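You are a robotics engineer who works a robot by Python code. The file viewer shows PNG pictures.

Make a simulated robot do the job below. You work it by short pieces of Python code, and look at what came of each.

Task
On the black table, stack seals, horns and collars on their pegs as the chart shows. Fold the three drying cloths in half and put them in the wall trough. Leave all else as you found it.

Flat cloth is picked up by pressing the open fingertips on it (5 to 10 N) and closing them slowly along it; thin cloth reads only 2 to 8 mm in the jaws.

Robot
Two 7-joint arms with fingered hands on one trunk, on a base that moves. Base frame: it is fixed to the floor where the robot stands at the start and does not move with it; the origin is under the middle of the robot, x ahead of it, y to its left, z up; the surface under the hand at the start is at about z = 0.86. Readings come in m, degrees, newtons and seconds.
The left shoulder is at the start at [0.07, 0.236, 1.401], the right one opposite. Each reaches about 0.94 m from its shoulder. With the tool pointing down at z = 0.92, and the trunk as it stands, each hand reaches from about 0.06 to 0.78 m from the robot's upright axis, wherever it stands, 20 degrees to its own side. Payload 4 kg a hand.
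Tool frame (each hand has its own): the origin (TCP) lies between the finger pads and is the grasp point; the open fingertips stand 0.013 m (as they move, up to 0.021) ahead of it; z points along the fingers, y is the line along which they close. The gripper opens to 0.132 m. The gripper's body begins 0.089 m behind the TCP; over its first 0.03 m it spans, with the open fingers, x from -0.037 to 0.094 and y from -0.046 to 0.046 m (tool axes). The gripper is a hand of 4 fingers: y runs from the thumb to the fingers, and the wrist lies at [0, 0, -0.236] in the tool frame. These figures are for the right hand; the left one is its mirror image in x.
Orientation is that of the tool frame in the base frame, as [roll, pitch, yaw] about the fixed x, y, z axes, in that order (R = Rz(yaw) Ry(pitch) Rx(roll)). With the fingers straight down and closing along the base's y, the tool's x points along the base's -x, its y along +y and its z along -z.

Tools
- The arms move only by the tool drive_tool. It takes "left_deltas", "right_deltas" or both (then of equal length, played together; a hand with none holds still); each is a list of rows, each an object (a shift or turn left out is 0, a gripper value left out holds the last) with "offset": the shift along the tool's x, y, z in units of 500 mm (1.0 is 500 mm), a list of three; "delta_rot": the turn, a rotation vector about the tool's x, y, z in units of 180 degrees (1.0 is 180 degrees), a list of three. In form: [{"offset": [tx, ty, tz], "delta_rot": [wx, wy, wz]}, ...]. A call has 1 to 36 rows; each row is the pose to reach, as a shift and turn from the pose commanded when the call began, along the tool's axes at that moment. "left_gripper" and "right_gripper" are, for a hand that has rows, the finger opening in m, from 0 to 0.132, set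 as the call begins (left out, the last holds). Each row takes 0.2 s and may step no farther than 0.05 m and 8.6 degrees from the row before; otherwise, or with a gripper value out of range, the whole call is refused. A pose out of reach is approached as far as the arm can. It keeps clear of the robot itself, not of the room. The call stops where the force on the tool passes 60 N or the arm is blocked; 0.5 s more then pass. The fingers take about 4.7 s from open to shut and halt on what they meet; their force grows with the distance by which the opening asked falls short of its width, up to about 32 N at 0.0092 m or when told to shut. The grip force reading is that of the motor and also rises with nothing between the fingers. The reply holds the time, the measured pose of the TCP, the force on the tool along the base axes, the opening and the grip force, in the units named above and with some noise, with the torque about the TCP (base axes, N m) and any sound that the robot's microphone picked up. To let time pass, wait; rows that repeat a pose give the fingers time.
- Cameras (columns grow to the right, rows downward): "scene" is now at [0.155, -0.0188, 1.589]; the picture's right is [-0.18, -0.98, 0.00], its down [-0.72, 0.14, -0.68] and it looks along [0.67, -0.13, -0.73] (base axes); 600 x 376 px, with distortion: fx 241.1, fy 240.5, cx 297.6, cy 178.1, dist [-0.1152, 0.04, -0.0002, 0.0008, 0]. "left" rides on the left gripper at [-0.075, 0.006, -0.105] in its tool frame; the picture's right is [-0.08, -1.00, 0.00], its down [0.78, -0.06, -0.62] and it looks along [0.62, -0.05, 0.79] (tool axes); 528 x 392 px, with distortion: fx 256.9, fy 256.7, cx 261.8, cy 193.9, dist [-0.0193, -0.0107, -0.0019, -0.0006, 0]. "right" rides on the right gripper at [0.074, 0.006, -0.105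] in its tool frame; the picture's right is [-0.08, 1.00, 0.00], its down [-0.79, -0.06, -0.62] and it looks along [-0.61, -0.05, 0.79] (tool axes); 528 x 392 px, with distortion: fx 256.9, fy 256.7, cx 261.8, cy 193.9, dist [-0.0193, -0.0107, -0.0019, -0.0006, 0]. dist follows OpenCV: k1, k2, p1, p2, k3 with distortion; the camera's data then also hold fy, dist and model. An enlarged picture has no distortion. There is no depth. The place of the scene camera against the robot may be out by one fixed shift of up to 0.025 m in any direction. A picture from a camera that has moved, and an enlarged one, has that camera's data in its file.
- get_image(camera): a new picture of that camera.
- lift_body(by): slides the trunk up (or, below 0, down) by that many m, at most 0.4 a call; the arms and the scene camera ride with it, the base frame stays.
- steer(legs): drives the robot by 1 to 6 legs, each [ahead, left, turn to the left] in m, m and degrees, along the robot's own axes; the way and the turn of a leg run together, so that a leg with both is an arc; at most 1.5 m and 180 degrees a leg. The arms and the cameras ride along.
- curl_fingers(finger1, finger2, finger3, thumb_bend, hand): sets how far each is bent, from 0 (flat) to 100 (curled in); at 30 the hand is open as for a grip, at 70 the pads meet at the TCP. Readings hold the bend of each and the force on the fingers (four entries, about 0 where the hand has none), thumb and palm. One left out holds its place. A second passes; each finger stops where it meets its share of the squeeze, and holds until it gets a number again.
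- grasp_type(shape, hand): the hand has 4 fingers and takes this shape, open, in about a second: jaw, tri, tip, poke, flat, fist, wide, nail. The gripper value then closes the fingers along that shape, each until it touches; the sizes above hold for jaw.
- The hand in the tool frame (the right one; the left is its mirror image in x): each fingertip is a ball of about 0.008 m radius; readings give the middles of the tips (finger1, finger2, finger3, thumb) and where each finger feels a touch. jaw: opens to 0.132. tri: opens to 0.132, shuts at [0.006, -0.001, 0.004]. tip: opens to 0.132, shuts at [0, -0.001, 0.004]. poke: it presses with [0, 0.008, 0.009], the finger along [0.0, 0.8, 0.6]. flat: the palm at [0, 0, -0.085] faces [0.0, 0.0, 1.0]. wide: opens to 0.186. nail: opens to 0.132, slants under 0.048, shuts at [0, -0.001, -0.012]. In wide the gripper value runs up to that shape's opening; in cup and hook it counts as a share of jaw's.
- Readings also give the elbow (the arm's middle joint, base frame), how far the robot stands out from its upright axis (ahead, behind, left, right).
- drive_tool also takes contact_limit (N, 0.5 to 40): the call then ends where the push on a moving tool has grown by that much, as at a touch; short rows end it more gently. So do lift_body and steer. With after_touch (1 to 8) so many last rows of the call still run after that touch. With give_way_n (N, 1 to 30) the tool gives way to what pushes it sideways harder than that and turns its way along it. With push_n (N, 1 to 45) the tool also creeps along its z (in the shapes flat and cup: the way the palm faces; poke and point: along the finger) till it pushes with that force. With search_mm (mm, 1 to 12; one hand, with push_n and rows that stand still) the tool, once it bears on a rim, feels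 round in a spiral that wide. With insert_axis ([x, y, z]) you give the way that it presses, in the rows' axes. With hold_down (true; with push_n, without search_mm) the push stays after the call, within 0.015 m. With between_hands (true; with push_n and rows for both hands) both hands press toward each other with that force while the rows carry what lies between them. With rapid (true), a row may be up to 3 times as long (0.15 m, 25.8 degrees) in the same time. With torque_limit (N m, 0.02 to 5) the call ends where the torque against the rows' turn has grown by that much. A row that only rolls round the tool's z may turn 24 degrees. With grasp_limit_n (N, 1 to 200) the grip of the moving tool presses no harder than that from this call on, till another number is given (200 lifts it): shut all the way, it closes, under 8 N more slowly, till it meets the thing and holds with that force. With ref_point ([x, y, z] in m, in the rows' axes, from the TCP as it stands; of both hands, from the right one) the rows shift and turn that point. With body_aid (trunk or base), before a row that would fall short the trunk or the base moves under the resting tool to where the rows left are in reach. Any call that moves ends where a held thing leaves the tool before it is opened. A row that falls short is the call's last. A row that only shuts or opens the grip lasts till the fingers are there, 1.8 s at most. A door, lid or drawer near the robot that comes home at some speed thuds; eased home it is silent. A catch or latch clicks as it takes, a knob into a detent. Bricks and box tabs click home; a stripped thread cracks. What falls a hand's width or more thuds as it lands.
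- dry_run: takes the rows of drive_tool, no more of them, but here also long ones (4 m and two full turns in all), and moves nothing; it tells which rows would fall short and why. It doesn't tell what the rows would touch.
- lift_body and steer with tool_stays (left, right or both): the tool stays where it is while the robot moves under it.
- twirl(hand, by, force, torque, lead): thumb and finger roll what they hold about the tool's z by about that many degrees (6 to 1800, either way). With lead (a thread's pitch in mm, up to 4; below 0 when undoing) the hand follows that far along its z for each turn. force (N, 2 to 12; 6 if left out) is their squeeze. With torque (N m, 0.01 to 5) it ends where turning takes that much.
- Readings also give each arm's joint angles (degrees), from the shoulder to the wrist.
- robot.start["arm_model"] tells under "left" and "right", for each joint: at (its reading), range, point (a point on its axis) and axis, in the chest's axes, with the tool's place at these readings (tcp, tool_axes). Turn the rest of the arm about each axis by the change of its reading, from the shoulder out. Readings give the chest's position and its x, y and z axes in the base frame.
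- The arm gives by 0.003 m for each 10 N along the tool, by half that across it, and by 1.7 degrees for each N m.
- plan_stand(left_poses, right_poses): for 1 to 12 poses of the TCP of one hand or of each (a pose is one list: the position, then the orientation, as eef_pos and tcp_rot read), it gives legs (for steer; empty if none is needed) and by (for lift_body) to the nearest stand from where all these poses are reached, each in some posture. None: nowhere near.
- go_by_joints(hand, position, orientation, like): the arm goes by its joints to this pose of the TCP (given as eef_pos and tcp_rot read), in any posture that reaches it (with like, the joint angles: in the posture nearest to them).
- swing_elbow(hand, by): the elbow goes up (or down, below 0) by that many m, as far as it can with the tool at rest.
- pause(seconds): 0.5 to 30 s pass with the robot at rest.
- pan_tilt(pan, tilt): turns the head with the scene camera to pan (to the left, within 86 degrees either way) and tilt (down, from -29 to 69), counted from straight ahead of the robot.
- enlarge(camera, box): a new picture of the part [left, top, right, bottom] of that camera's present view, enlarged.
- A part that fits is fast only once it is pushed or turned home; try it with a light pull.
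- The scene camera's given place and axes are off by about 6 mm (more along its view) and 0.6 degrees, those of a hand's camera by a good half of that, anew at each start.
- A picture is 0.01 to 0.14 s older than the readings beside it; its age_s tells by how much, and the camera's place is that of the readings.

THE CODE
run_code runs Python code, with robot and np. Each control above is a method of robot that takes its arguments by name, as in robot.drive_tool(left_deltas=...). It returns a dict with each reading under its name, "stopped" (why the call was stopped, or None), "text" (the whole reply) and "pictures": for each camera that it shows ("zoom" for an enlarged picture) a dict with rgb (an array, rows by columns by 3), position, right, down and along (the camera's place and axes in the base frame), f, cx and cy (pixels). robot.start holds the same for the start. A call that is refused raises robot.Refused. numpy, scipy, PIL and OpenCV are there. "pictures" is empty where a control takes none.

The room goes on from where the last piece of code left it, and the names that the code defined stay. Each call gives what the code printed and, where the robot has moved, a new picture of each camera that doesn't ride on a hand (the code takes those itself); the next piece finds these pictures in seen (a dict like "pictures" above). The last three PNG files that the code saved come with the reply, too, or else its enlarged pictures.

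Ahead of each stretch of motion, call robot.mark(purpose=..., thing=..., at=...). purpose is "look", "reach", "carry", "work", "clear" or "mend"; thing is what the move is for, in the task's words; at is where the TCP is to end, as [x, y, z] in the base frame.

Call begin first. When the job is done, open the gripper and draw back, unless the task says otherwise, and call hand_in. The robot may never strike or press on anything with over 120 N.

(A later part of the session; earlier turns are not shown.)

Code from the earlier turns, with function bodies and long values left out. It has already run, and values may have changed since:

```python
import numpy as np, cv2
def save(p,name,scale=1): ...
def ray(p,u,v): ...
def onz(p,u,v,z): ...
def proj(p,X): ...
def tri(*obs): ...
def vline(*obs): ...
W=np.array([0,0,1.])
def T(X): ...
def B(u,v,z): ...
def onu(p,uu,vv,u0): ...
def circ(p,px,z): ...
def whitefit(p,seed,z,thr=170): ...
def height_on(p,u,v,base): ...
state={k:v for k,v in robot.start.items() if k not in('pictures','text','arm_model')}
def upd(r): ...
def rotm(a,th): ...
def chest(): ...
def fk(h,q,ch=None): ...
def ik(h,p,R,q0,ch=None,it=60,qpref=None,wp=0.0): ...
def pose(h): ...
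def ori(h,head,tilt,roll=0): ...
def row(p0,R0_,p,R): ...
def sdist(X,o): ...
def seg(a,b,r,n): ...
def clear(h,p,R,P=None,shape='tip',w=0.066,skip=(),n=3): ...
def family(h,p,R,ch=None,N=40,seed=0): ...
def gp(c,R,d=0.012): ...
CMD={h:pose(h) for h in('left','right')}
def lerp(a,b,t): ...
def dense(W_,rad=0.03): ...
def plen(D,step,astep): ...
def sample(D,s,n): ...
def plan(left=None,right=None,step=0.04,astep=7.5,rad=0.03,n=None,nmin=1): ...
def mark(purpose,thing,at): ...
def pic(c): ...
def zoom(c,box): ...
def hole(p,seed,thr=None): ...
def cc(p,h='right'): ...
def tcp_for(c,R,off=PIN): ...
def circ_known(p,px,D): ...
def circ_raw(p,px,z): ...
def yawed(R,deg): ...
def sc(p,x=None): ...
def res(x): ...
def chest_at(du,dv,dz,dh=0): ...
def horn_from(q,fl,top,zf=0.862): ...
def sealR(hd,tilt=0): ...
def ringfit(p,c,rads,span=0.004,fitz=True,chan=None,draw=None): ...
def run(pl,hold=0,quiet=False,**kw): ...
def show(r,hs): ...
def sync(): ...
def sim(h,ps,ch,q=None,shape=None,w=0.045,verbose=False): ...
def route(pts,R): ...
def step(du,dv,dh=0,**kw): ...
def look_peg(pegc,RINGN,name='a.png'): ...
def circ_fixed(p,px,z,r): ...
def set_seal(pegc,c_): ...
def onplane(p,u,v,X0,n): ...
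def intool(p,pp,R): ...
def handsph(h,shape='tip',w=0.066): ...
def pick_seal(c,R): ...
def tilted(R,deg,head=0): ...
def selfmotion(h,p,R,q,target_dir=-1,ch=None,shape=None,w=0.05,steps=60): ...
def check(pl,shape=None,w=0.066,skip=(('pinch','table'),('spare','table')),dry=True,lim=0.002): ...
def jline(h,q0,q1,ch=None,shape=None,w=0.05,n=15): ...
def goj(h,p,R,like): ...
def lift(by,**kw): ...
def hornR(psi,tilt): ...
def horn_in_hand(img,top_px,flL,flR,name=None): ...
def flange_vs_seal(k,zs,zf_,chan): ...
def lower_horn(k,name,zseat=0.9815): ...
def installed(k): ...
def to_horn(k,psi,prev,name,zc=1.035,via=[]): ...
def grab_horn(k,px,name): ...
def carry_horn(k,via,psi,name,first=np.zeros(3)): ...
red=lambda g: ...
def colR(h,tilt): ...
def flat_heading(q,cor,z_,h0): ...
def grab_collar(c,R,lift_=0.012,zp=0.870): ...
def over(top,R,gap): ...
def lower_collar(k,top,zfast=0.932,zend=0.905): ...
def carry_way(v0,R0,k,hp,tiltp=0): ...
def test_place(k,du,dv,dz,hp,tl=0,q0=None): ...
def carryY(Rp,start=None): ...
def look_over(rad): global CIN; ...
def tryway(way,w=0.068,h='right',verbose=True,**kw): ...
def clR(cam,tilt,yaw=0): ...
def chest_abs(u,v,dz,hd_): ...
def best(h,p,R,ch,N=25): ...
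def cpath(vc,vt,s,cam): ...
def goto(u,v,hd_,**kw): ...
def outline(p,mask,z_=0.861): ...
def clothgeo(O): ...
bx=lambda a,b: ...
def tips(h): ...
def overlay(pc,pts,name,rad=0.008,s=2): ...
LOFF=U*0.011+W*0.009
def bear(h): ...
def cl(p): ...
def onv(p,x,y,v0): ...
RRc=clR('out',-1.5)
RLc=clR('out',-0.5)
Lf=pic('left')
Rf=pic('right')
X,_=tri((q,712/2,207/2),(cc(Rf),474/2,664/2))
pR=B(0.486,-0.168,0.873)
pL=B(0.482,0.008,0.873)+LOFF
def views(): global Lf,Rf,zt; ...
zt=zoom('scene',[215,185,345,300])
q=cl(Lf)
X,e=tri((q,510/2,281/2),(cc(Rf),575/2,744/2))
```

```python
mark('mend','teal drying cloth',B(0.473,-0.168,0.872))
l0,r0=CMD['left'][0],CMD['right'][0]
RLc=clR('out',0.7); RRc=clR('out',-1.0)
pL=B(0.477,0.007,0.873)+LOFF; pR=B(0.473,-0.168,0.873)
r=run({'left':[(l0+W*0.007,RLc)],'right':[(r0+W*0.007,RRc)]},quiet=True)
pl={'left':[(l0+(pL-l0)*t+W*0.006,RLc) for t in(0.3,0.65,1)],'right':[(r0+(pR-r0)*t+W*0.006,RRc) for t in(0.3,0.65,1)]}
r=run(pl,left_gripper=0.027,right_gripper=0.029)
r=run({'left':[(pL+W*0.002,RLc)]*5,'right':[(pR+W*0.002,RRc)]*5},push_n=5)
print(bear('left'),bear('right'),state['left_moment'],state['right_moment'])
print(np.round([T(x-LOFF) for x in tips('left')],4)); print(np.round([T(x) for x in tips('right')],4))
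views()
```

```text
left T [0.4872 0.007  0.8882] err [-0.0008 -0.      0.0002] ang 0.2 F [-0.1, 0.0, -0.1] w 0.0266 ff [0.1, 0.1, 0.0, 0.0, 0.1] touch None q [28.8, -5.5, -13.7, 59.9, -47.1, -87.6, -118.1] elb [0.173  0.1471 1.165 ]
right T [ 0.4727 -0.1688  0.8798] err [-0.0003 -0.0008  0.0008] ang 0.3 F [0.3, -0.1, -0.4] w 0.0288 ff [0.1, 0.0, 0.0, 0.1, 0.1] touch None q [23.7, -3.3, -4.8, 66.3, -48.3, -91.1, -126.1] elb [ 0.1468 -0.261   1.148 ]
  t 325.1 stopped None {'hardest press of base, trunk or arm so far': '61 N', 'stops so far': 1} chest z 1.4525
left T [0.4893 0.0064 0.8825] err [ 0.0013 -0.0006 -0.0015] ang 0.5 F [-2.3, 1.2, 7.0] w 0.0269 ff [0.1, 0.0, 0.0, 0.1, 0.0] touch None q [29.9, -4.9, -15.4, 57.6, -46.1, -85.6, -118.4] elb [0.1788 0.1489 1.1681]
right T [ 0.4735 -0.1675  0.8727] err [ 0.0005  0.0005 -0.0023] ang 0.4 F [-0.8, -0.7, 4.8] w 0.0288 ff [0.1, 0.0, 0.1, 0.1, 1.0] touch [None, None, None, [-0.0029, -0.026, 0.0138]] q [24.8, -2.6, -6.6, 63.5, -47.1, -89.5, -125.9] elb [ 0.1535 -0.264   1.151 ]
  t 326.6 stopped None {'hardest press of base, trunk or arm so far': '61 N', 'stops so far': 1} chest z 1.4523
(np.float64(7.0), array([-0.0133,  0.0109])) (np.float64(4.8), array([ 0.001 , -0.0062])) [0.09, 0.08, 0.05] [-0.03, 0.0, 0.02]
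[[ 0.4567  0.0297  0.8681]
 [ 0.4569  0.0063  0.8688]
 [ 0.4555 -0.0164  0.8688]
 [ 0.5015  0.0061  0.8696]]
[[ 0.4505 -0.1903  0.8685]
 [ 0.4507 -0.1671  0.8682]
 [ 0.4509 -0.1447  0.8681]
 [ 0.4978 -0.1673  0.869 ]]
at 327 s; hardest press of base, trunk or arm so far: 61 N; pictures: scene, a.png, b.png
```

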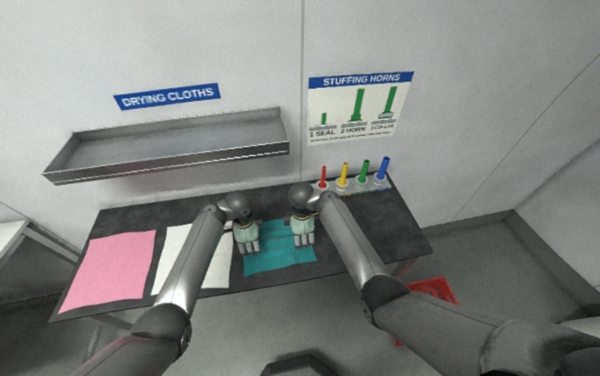

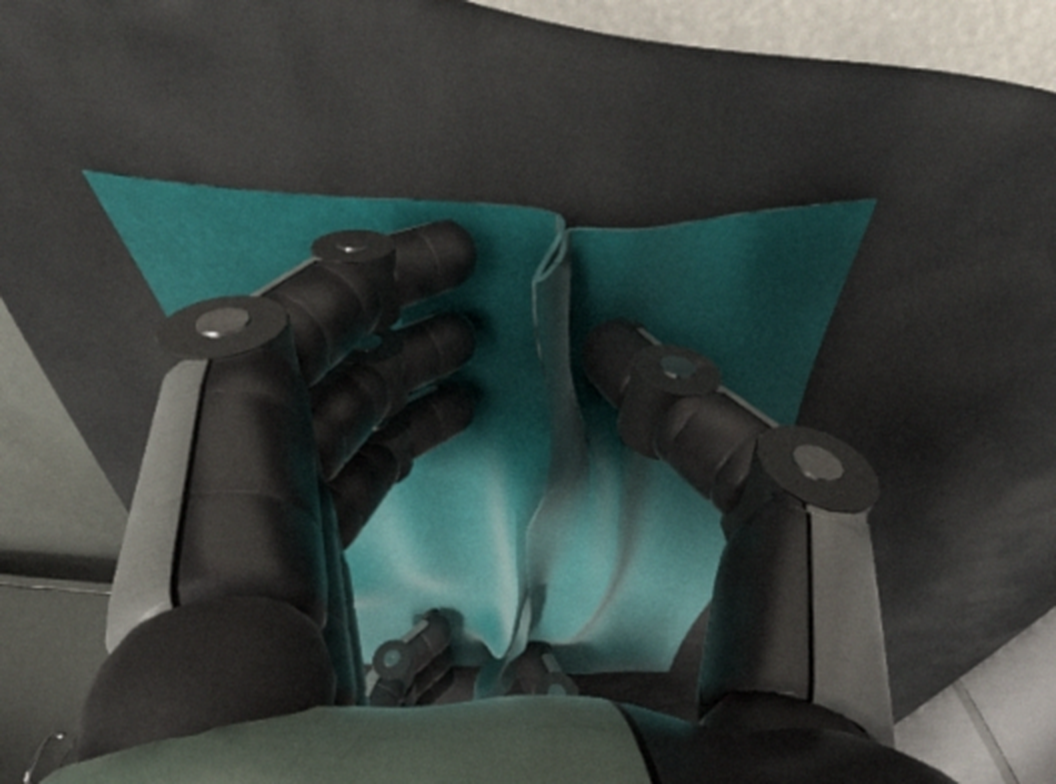

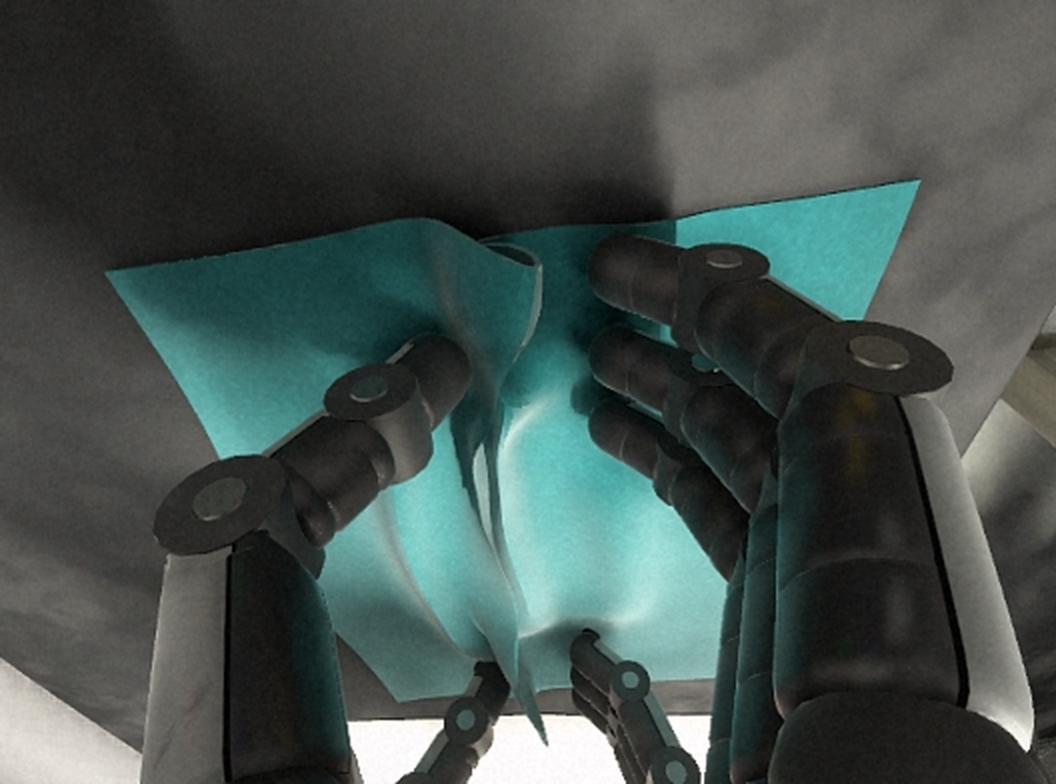

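```python
mark('work','teal drying cloth',pR)
r=run({h:[CMD[h]]*3 for h in('left','right')},push_n=5,left_gripper=0.002,right_gripper=0.002,grasp_limit_n=16)
print(bear('left'),bear('right'),state['left_finger_force'],state['right_finger_force'])
print(state['left_fingertips'],state['left_bend']); print(state['right_fingertips'],state['right_bend'])
views(); zt=zoom('scene',[215,185,345,300]); save(zt,'c.png',2)
```

```text
left T [0.4903 0.0064 0.8827] err [ 0.001  -0.      0.0002] ang 0.5 F [2.2, 0.1, 4.0] w 0.0026 ff [0.0, 0.0, 0.0, 0.0, 0.0] touch None q [29.5, -4.8, -15.5, 58.4, -46.3, -85.5, -118.2] elb [0.1766 0.1497 1.1667]
right T [ 0.4753 -0.1674  0.873 ] err [0.0018 0.0001 0.0003] ang 0.1 F [1.7, -0.2, 5.1] w 0.0014 ff [0.0, 0.0, 0.0, 0.0, 0.1] touch None q [24.9, -2.7, -6.5, 63.5, -47.2, -89.6, -125.9] elb [ 0.1535 -0.264   1.151 ]
  t 329.3 stopped None {'hardest press of base, trunk or arm so far': '61 N', 'stops so far': 1} chest z 1.4524
(np.float64(4.0), array([ 0.0102, -0.0161])) (np.float64(5.1), array([-0.0136, -0.0022])) 15.9 15.8
[[-0.0228, 0.0118, 0.0031], [0.0002, 0.0069, 0.0057], [0.022, -0.0027, 0.0037], [0.0004, -0.0138, 0.0031]] [69.0, 71.0, 74.0, 68.0]
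[[0.0231, 0.0112, 0.0017], [0.0003, 0.0098, 0.0062], [-0.0227, 0.0043, 0.0024], [-0.0002, -0.0066, 0.0032]] [70.0, 69.0, 72.0, 70.0]
at 329 s; hardest press of base, trunk or arm so far: 61 N; pictures: scene, a.png, b.png, c.png
```

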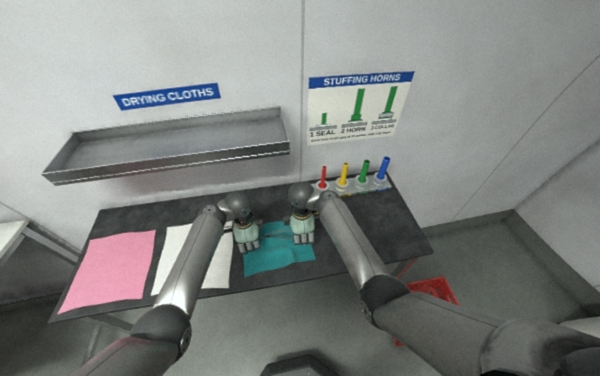

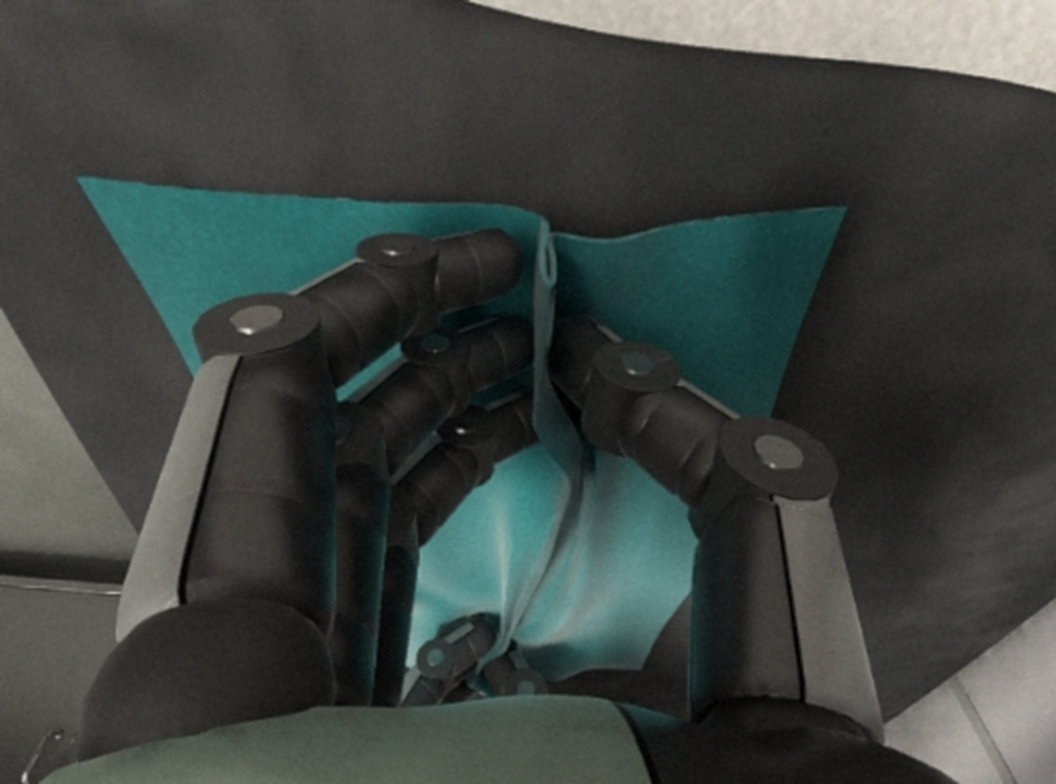

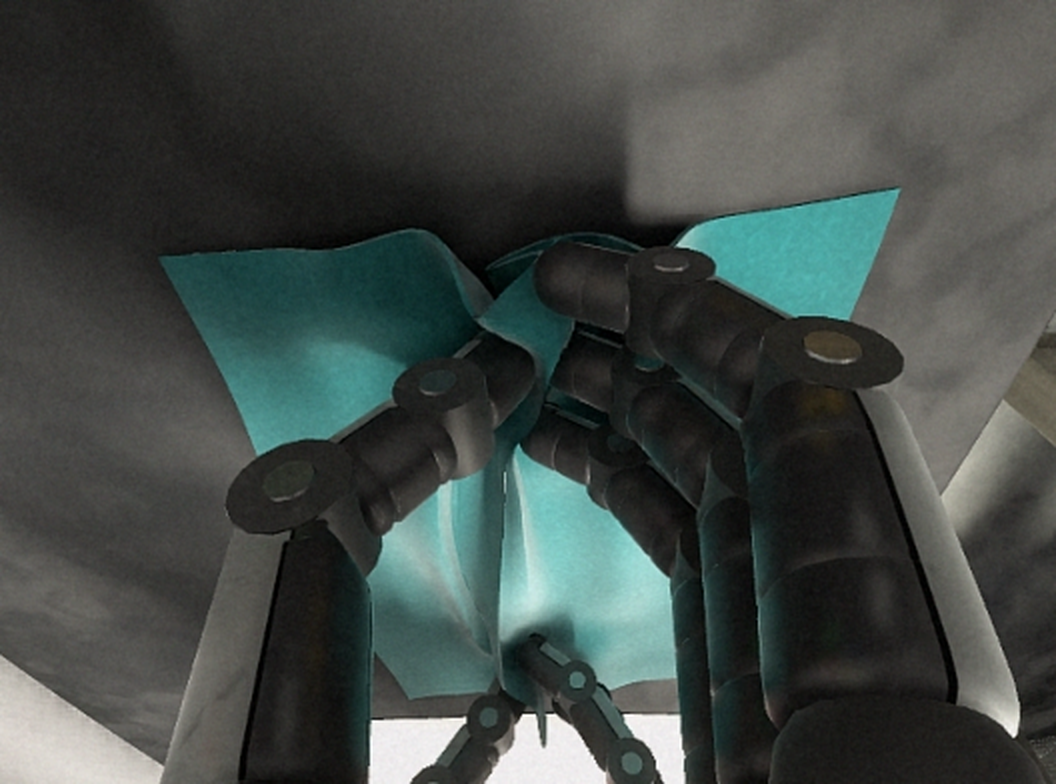

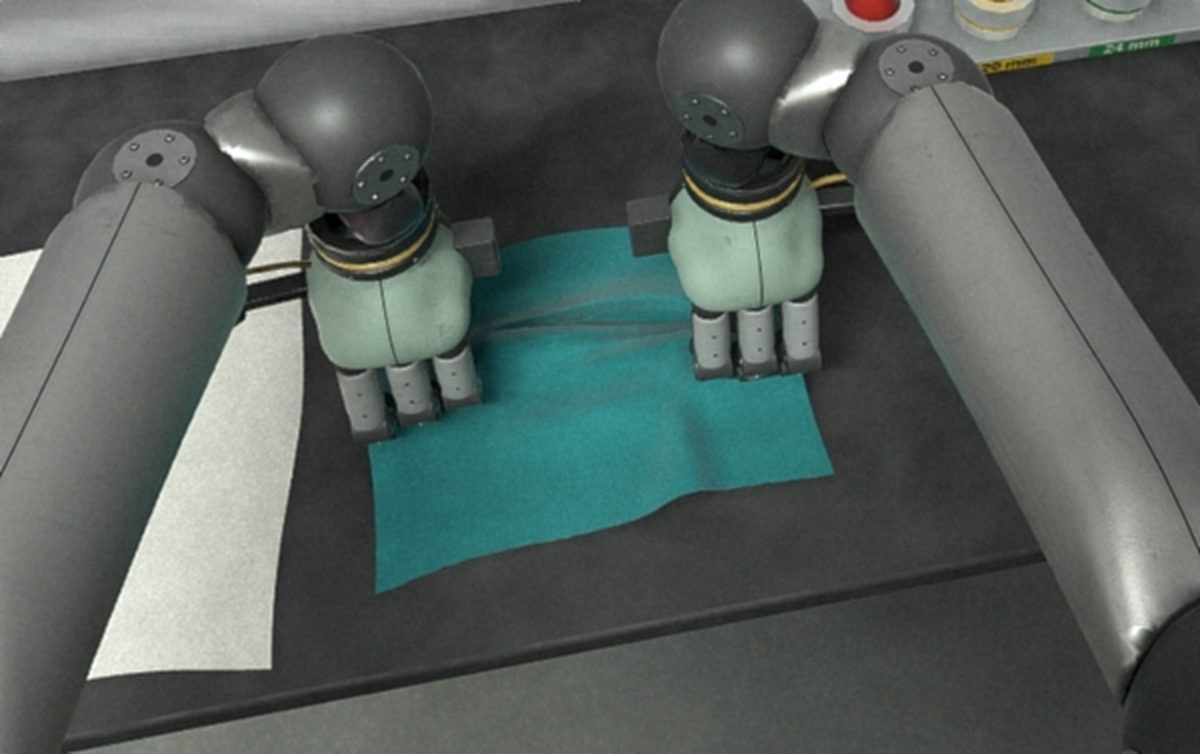

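```python
def both(pts,vc,sep,step=0.03,astep=6,rad=0.03,**kw):
    return plan(left=[(B(u_,vc_+sep,z_)+LOFF,clR('out',t_)) for u_,vc_,z_,t_ in pts],right=[(B(u_,vc_-sep,z_),clR('out',t_)) for u_,vc_,z_,t_ in pts],step=step,astep=astep,rad=rad,**kw)
vc=-0.0805; sep=0.0885
mark('work','teal drying cloth',B(0.48,vc-sep,1.01))
pl=both([(0.477,vc,0.90,0),(0.478,vc,0.96,4),(0.48,vc,1.01,12)],vc,sep,step=0.02)
assert check(pl,w=0.004)
r=run(pl)
views(); zt=zoom('scene',[215,165,345,280]); save(zt,'c.png',2)
```

```text
left 9 rows; ikerr 0.000 q [  23.  -14.   -4.   87.  -56. -105. -118.] margins [ 89.   9. 133.  56.  28.  10.  54.] elbow [0.1392 0.1041 1.1541] [(0.052, 1, 'fore', 'tfloor'), (0.052, 1, 'fore', 'tlip'), (0.052, 1, 'wrist', 'tfloor'), (0.052, 1, 'wrist', 'tlip'), (0.063, 3, 'body', 'tfloor')]
right 9 rows; ikerr 0.000 q [  19.  -12.    4.   93.  -56. -106. -128.] margins [ 85.  11. 142.  51.  28.   9.  44.] elbow [ 0.1167 -0.211   1.1406] [(0.065, 1, 'fore', 'tR'), (0.065, 1, 'fore', 'tfloor'), (0.065, 1, 'fore', 'tlip'), (0.065, 1, 'wrist', 'tR'), (0.065, 1, 'wrist', 'tfloor')]
['every row is in reach']
left T [0.4894 0.0073 1.016 ] err [-0.0016 -0.0007 -0.003 ] ang 0.4 F [-0.7, -2.0, -0.2] w 0.0019 ff [0.0, 0.0, 0.0, 0.0, 0.0] touch None q [20.0, -8.2, -14.0, 91.4, -29.0, -102.9, -136.2] elb [0.126  0.1305 1.1409]
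right T [ 0.478  -0.1686  1.0078] err [-0.002   0.0004 -0.0022] ang 0.5 F [0.5, 2.0, -0.1] w 0.0012 ff [0.0, 0.0, 0.0, 0.0, 0.0] touch None q [15.6, -8.5, -2.8, 96.8, -37.6, -103.6, -140.4] elb [ 0.1026 -0.2307  1.131 ]
  t 332.4 stopped None {'hardest press of base, trunk or arm so far': '61 N', 'stops so far': 1} chest z 1.4527
at 334 s; hardest press of base, trunk or arm so far: 61 N; pictures: scene, a.png, b.png, c.png
```

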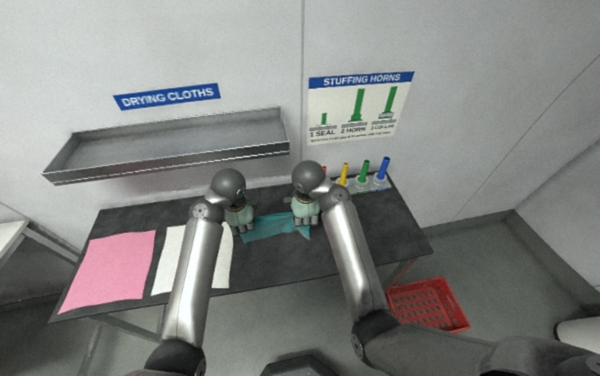

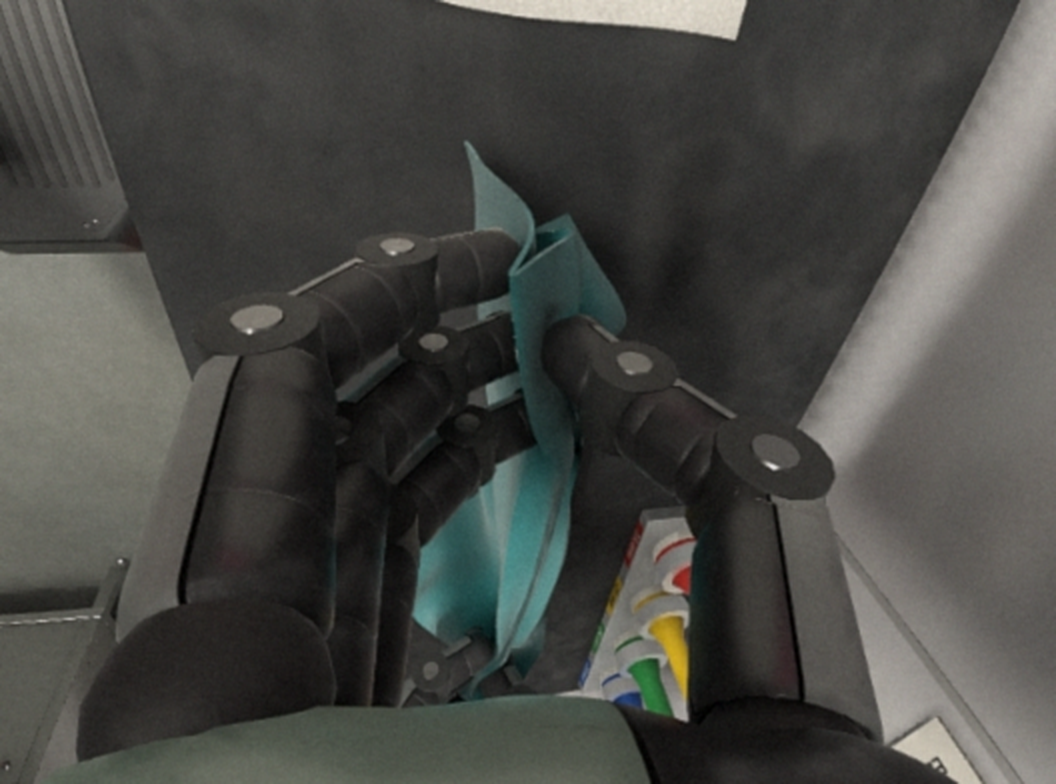

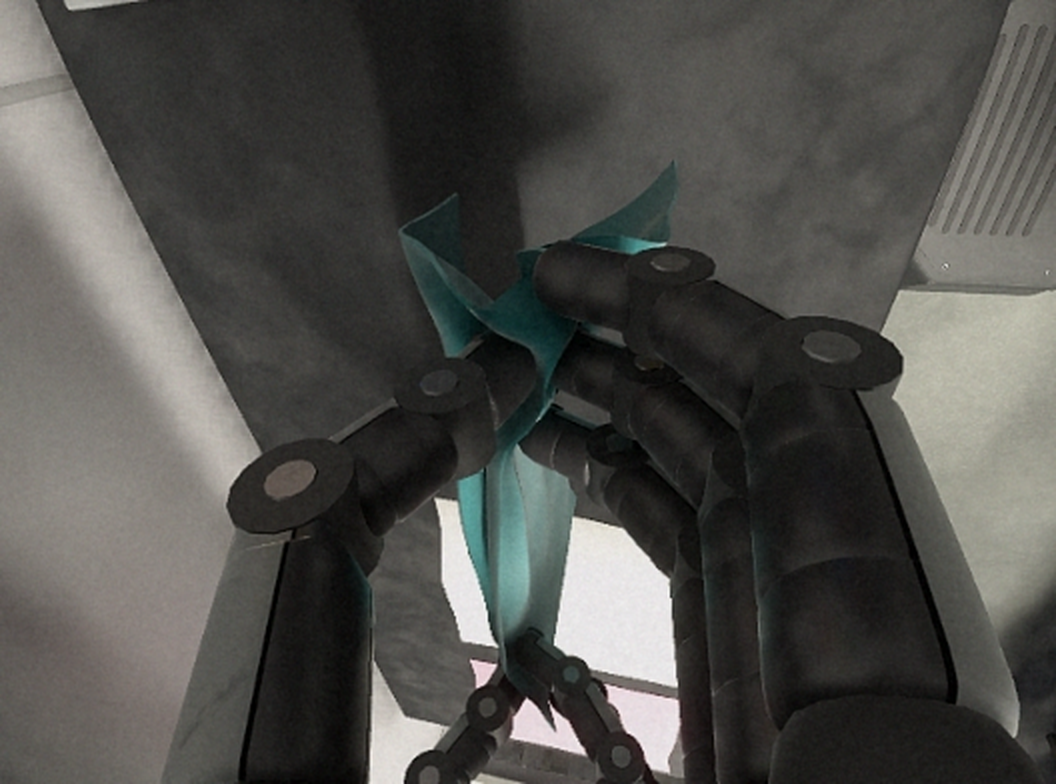

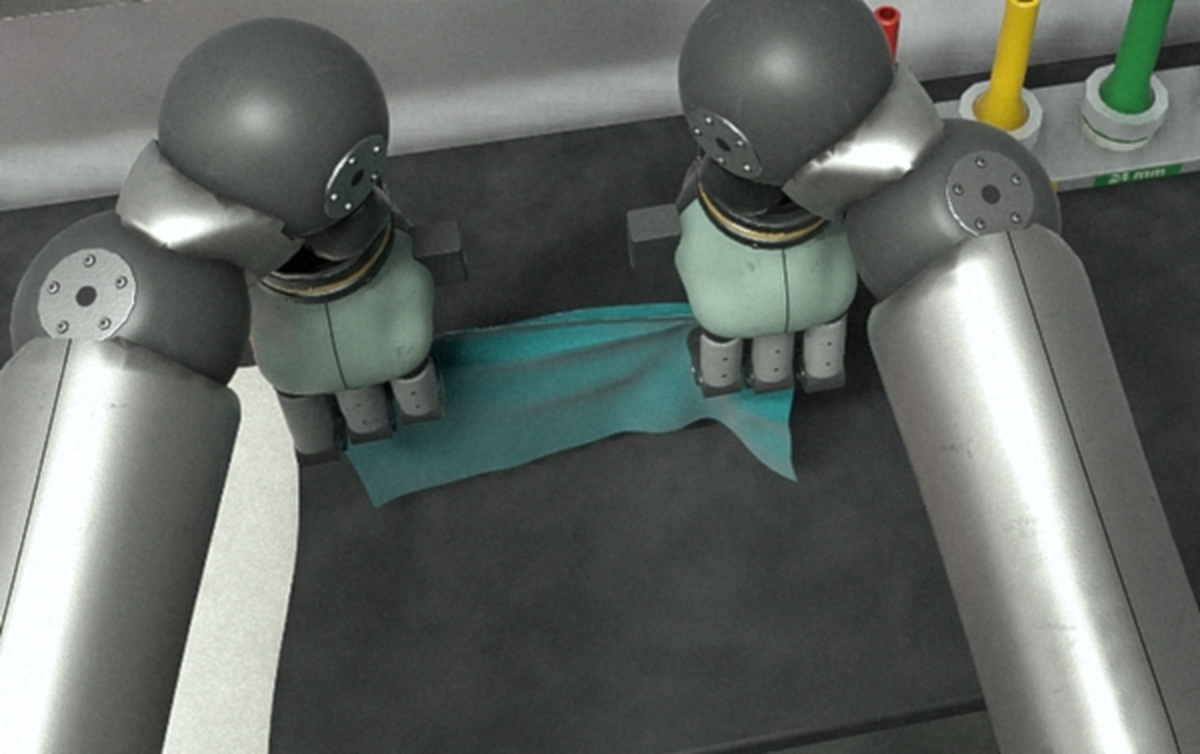

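```python
def intool(pc,h,x,y,x0):
    p,R=pose(h); o,d=ray(pc,x,y); o=R.T@(o-p); d=R.T@d; return o+d*(x0-o[0])/d[0]
q=cc(Rf)
for nm,(x,y,x0) in {'f1 j2':(670,263,0.032),'f1 j1':(830,347,0.033),'f1 j1 outer':(903,360,0.033),'th j2':(437,382,0.009),'th j1':(290,479,0.010),'th j1 outer':(228,505,0.010),'f1 low outer':(960,700,0.033),'th low outer':(165,780,0.01)}.items(): print(nm,intool(q,'right',x/2,y/2,x0))
sz=sc(zt)
X,e=tri((q,674/2,160/2),(sz,796/2,481/2)); print('NR',T(X),e)
X,e=tri((cl(Lf),466/2,142/2),(sz,377/2,506/2)); print('NL',T(X),e)
for v0 in (-0.195,-0.205): print('FR',T(onv(q,457/2,194/2,v0)))
for v0 in (0.03,0.04): print('FL',T(onv(cl(Lf),570/2,214/2,v0)),T(onv(cl(Lf),625/2,320/2,v0-0.02)))
print(T(pose('right')[0]),T(pose('left')[0]-LOFF))
```

```text
f1 j2 [ 0.032   0.0278 -0.0119]
f1 j1 [ 0.033   0.0418 -0.0421]
f1 j1 outer [ 0.033   0.0492 -0.0459]
th j2 [ 0.009  -0.0184 -0.0123]
th j1 [ 0.01   -0.0401 -0.0388]
th j1 outer [ 0.01   -0.0488 -0.0439]
f1 low outer [ 0.033   0.0317 -0.0844]
th low outer [ 0.01   -0.0386 -0.0821]
NR [ 0.4431 -0.1911  0.9011] [0.0028275494153823712, 0.002827549415382262]
NL [0.4804 0.0288 0.8762] [0.000606552621119146, 0.0006065526211191873]
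FR [ 0.5076 -0.195   0.9578]
FR [ 0.496  -0.205   0.9889]
FL [0.5005 0.03   0.9635] [0.5115 0.01   0.9919]
FL [0.491  0.04   0.9918] [0.5031 0.02   1.0083]
[ 0.478  -0.1686  1.0078] [0.4784 0.0073 1.007 ]
at 334 s; hardest press of base, trunk or arm so far: 61 N; pictures: none, as the robot has not moved
```

```python
za=zoom('left',[200,55,350,185]); save(za,'a.png',2)
zb=zoom('right',[180,65,360,200]); save(zb,'b.png',2)
zc=zoom('right',[190,215,330,375]); save(zc,'c.png',2)
```

```text
at 334 s; hardest press of base, trunk or arm so far: 61 N; pictures: a.png, b.png, c.png
```

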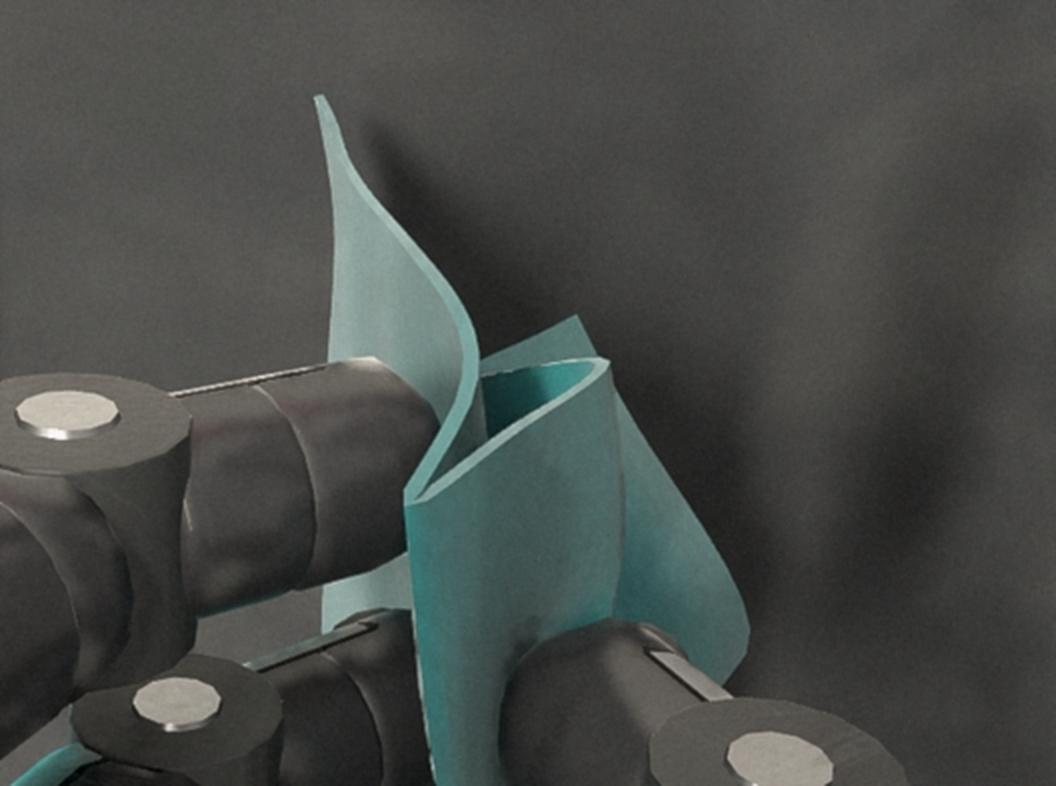

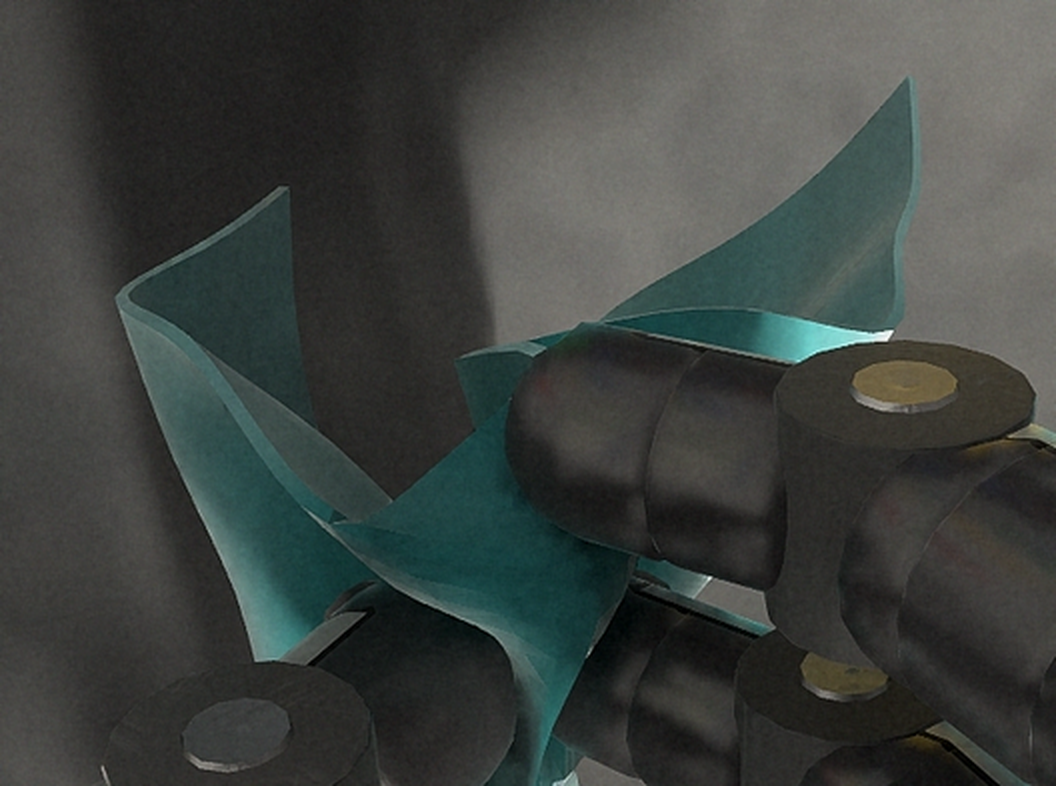

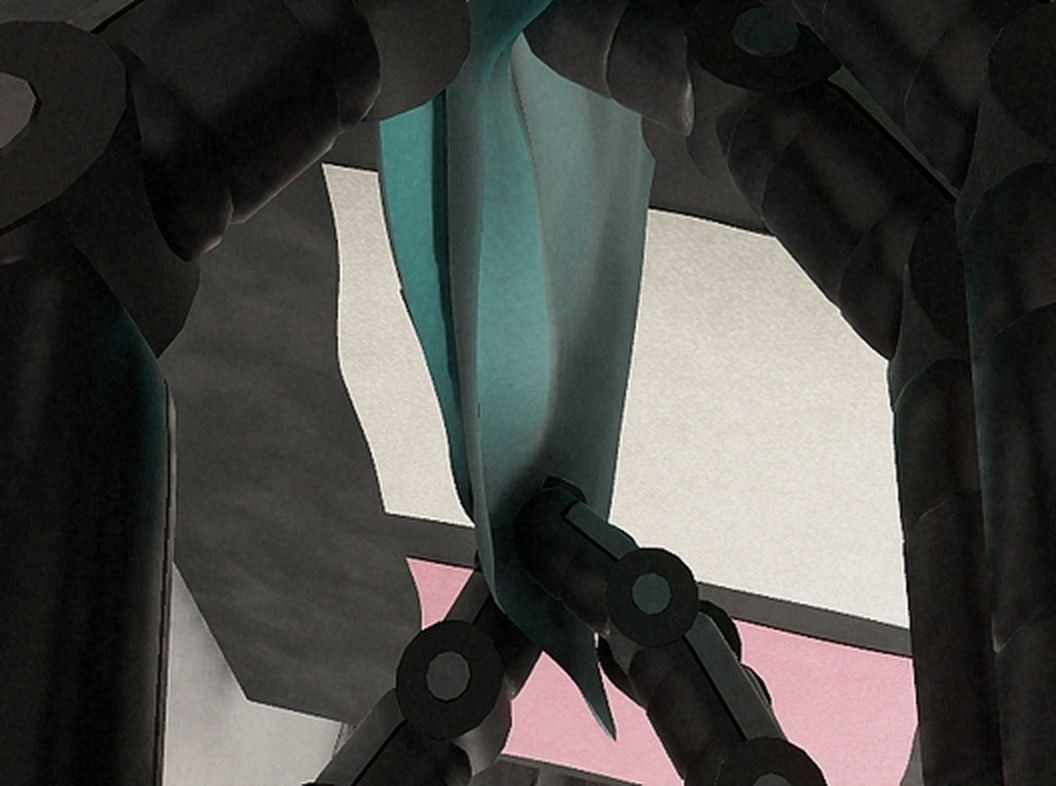

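```python
_hs3=handsph
def handsph(h,shape='tip',w=0.066):
    S=_hs3(h,shape,w)
    if shape=='jaw':
        s=1 if h=='right' else -1; y=w/2+0.009
        def fg(x,sg): return seg([x,sg*y,0.004],[x,sg*(y+0.017*(1-w/0.15)),-0.012],0.009,3)+seg([x,sg*(y+0.017*(1-w/0.15)),-0.012],[x,sg*(0.040+w*0.27),-0.042],0.010,4)+seg([x,sg*(0.040+w*0.27),-0.042],[x,sg*0.026,-0.088],0.011,4)
        S['pinch']=np.array(fg(0,-1)+fg(0,1)+fg(0.023,1)+fg(-0.023,1))
    return S
sep=0.0875; vt=-0.003
pts=[(0.485,-0.06,1.12,30),(0.50,-0.03,1.25,50),(0.53,-0.008,1.36,60),(0.60,vt,1.385,58),(0.69,vt,1.375,48),(0.70,vt,1.34,46)]
pl=both(pts,vt,sep,step=0.03,astep=5,rad=0.04)
ok=check(pl,w=0.004); print(ok)
```

```text
left 20 rows; ikerr 0.000 q [  56.   -2.   -8.   80.  -29.  -91. -143.] margins [ 85.  15. 130.  18.  51.  12.  29.] elbow [0.2855 0.1723 1.2869] [(0.026, 19, 'pinch', 'wall'), (0.052, 5, 'pinch', 'tlip'), (0.053, 4, 'pinch', 'tfloor'), (0.073, 0, 'body', 'tfloor'), (0.073, 0, 'body', 'tlip')]
right 20 rows; ikerr 0.000 q [  60.   -5.  -18.   75.  -37.  -90. -124.] margins [ 81.  15. 124.  20.  43.  10.  32.] elbow [ 0.2917 -0.246   1.3046] [(0.037, 19, 'pinch', 'wall'), (0.062, 6, 'pinch', 'tlip'), (0.063, 5, 'pinch', 'tfloor'), (0.064, 4, 'pinch', 'tR'), (0.086, 0, 'body', 'tR')]
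['every row is in reach']
True
at 334 s; hardest press of base, trunk or arm so far: 61 N; pictures: scene
```

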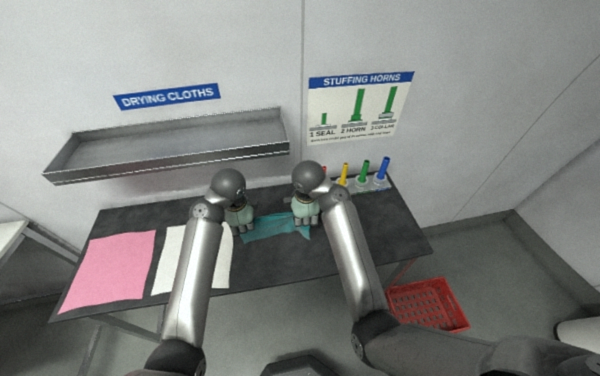

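```python
mark('carry','teal drying cloth',B(0.655,vt-sep,1.215))
r=run(pl)
views(); zt=zoom('scene',[150,70,320,200]); save(zt,'c.png',2)
```

```text
left T [0.7113 0.0845 1.3502] err [0.0003 0.     0.0012] ang 0.3 F [-0.7, -1.9, 0.0] w 0.0019 ff [0.0, 0.1, 0.0, 0.1, 0.1] touch None q [56.0, -2.3, -6.8, 81.9, -32.3, -91.9, -140.8] elb [0.2849 0.1698 1.2848]
right T [ 0.6993 -0.0911  1.341 ] err [-0.0007 -0.0006  0.001 ] ang 0.3 F [0.8, 2.0, -0.5] w 0.001 ff [0.0, 0.1, 0.0, 0.0, 0.0] touch None q [59.1, -4.8, -17.6, 77.5, -39.4, -91.2, -122.4] elb [ 0.2912 -0.2451  1.3009]
  t 338.3 stopped None {'hardest press of base, trunk or arm so far': '61 N', 'stops so far': 1} chest z 1.4526
at 339 s; hardest press of base, trunk or arm so far: 61 N; pictures: scene, a.png, b.png, c.png
```

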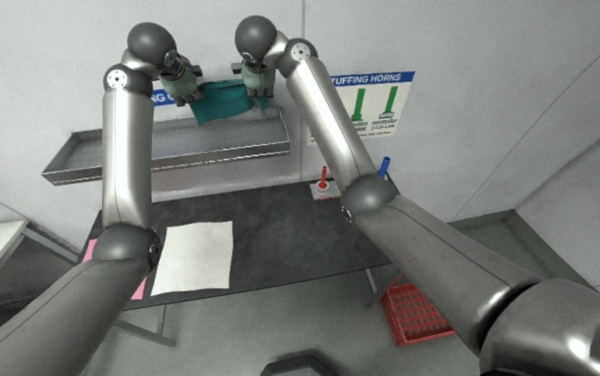

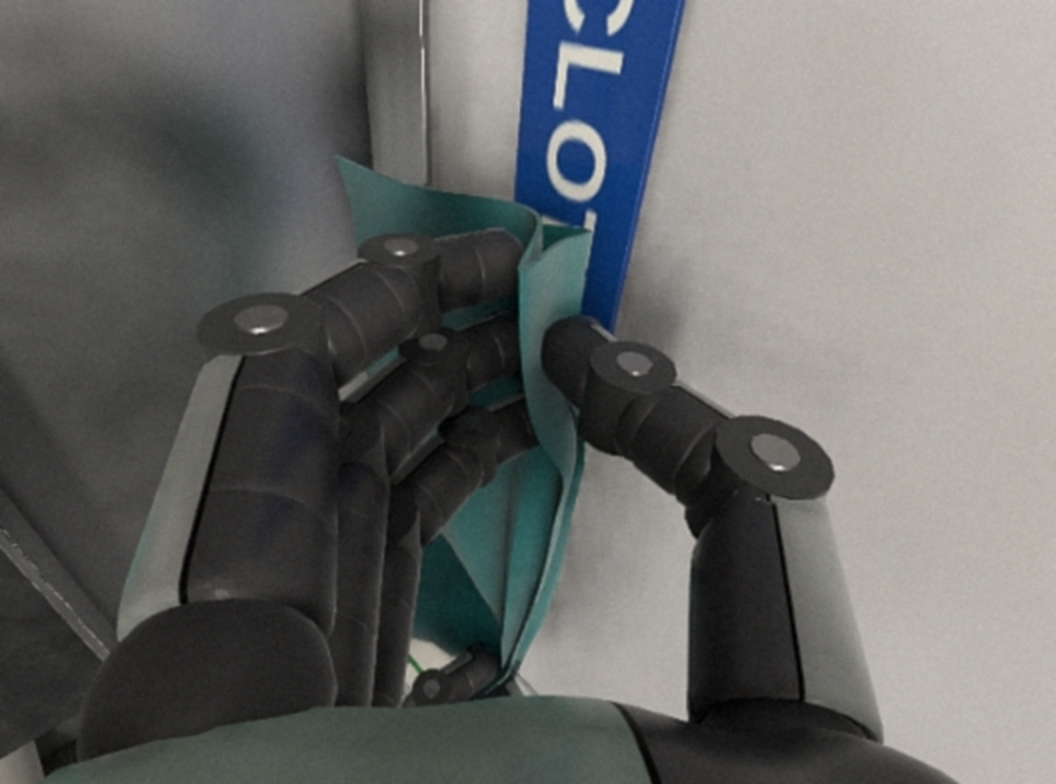

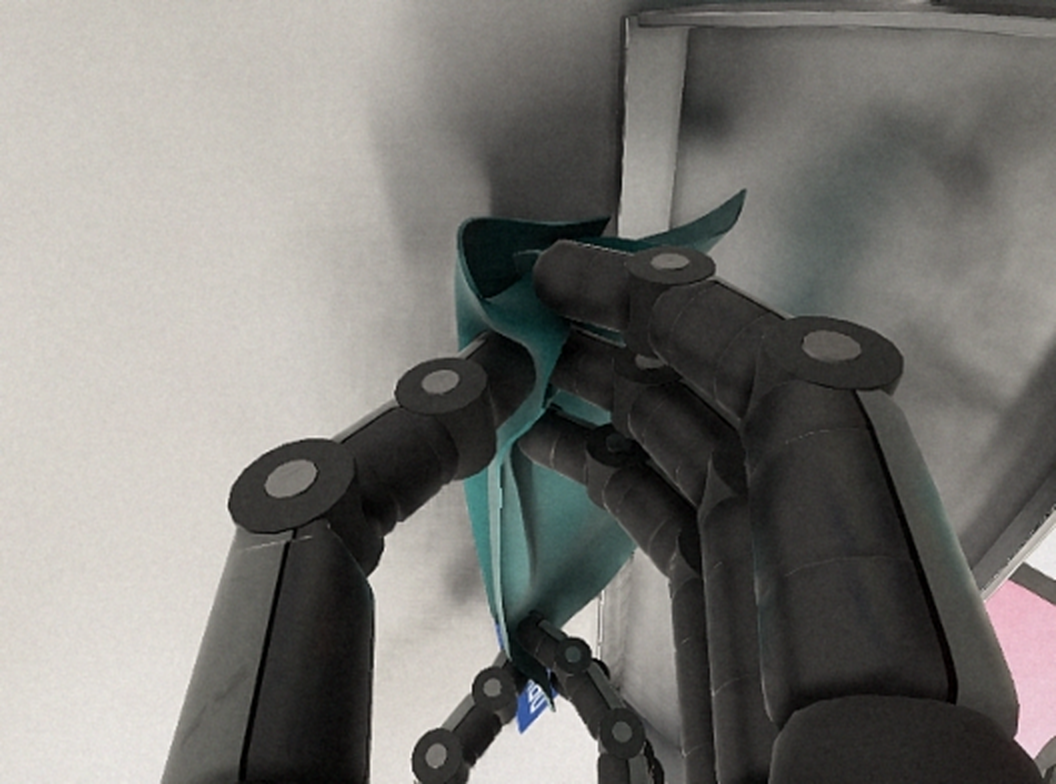

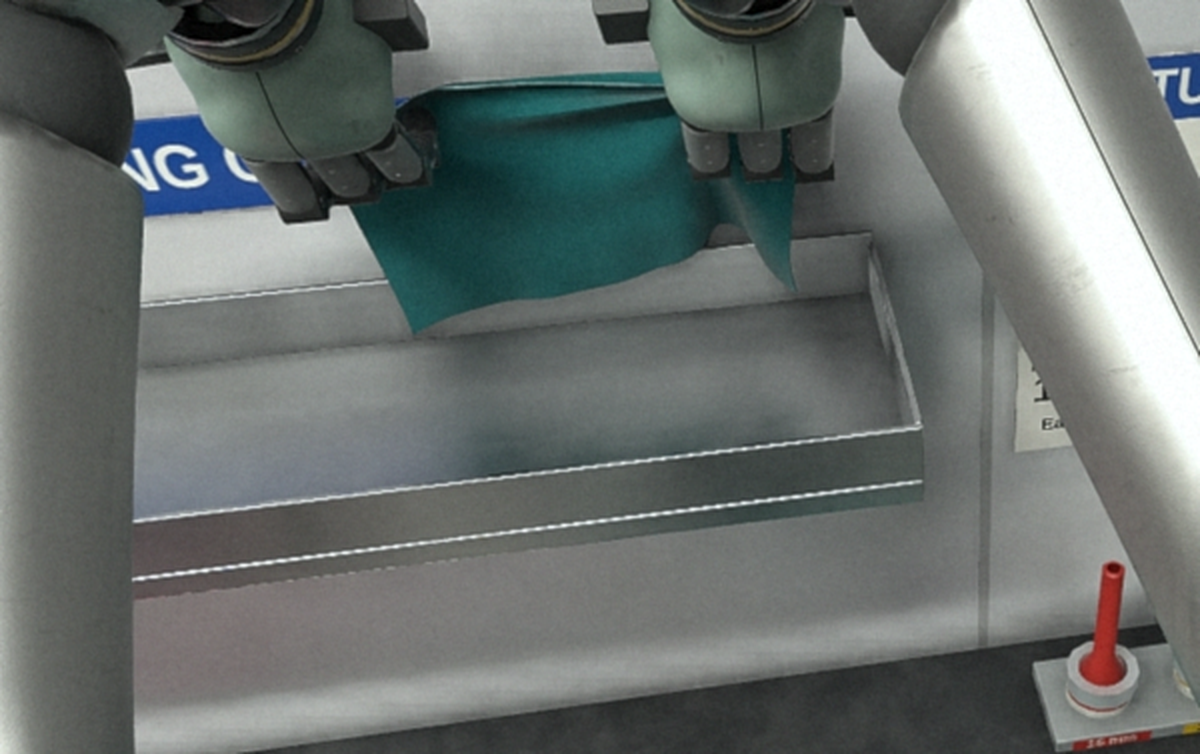

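```python
sz=sc(zt); q=cc(Rf)
X,e=tri((q,746/2,188/2),(sz,794/2,290/2)); print('NR',T(X),e)
X,e=tri((cl(Lf),336/2,155/2),(sz,415/2,334/2)); print('NL',T(X),e)
for v0 in (-0.105,-0.115): print('FR',T(onv(q,610/2,218/2,v0)),T(onv(q,464/2,222/2,v0-0.01)))
print('trough corner by right cam',T(onz(q,690/2,27/2,1.186)),T(onz(q,625/2,18/2,1.2265)),T(onz(q,985/2,592/2,1.22)))
za=zoom('left',[150,60,330,190]); save(za,'a.png',2)
zb=zoom('right',[210,70,390,200]); save(zb,'b.png',2)
```

```text
NR [ 0.7097 -0.1019  1.2217] [0.00021154946275571773, 0.00021154946275587114]
NL [0.7263 0.1047 1.2104] [0.003614302850715987, 0.003614302850715985]
FR [ 0.7253 -0.105   1.2793] [ 0.7389 -0.115   1.325 ]
FR [ 0.7084 -0.115   1.3007] [ 0.7157 -0.125   1.3414]
trough corner by right cam [ 0.7605 -0.1473  1.186 ] [ 0.7621 -0.1534  1.2265] [0.5877 0.0264 1.22  ]
at 339 s; hardest press of base, trunk or arm so far: 61 N; pictures: a.png, b.png
```

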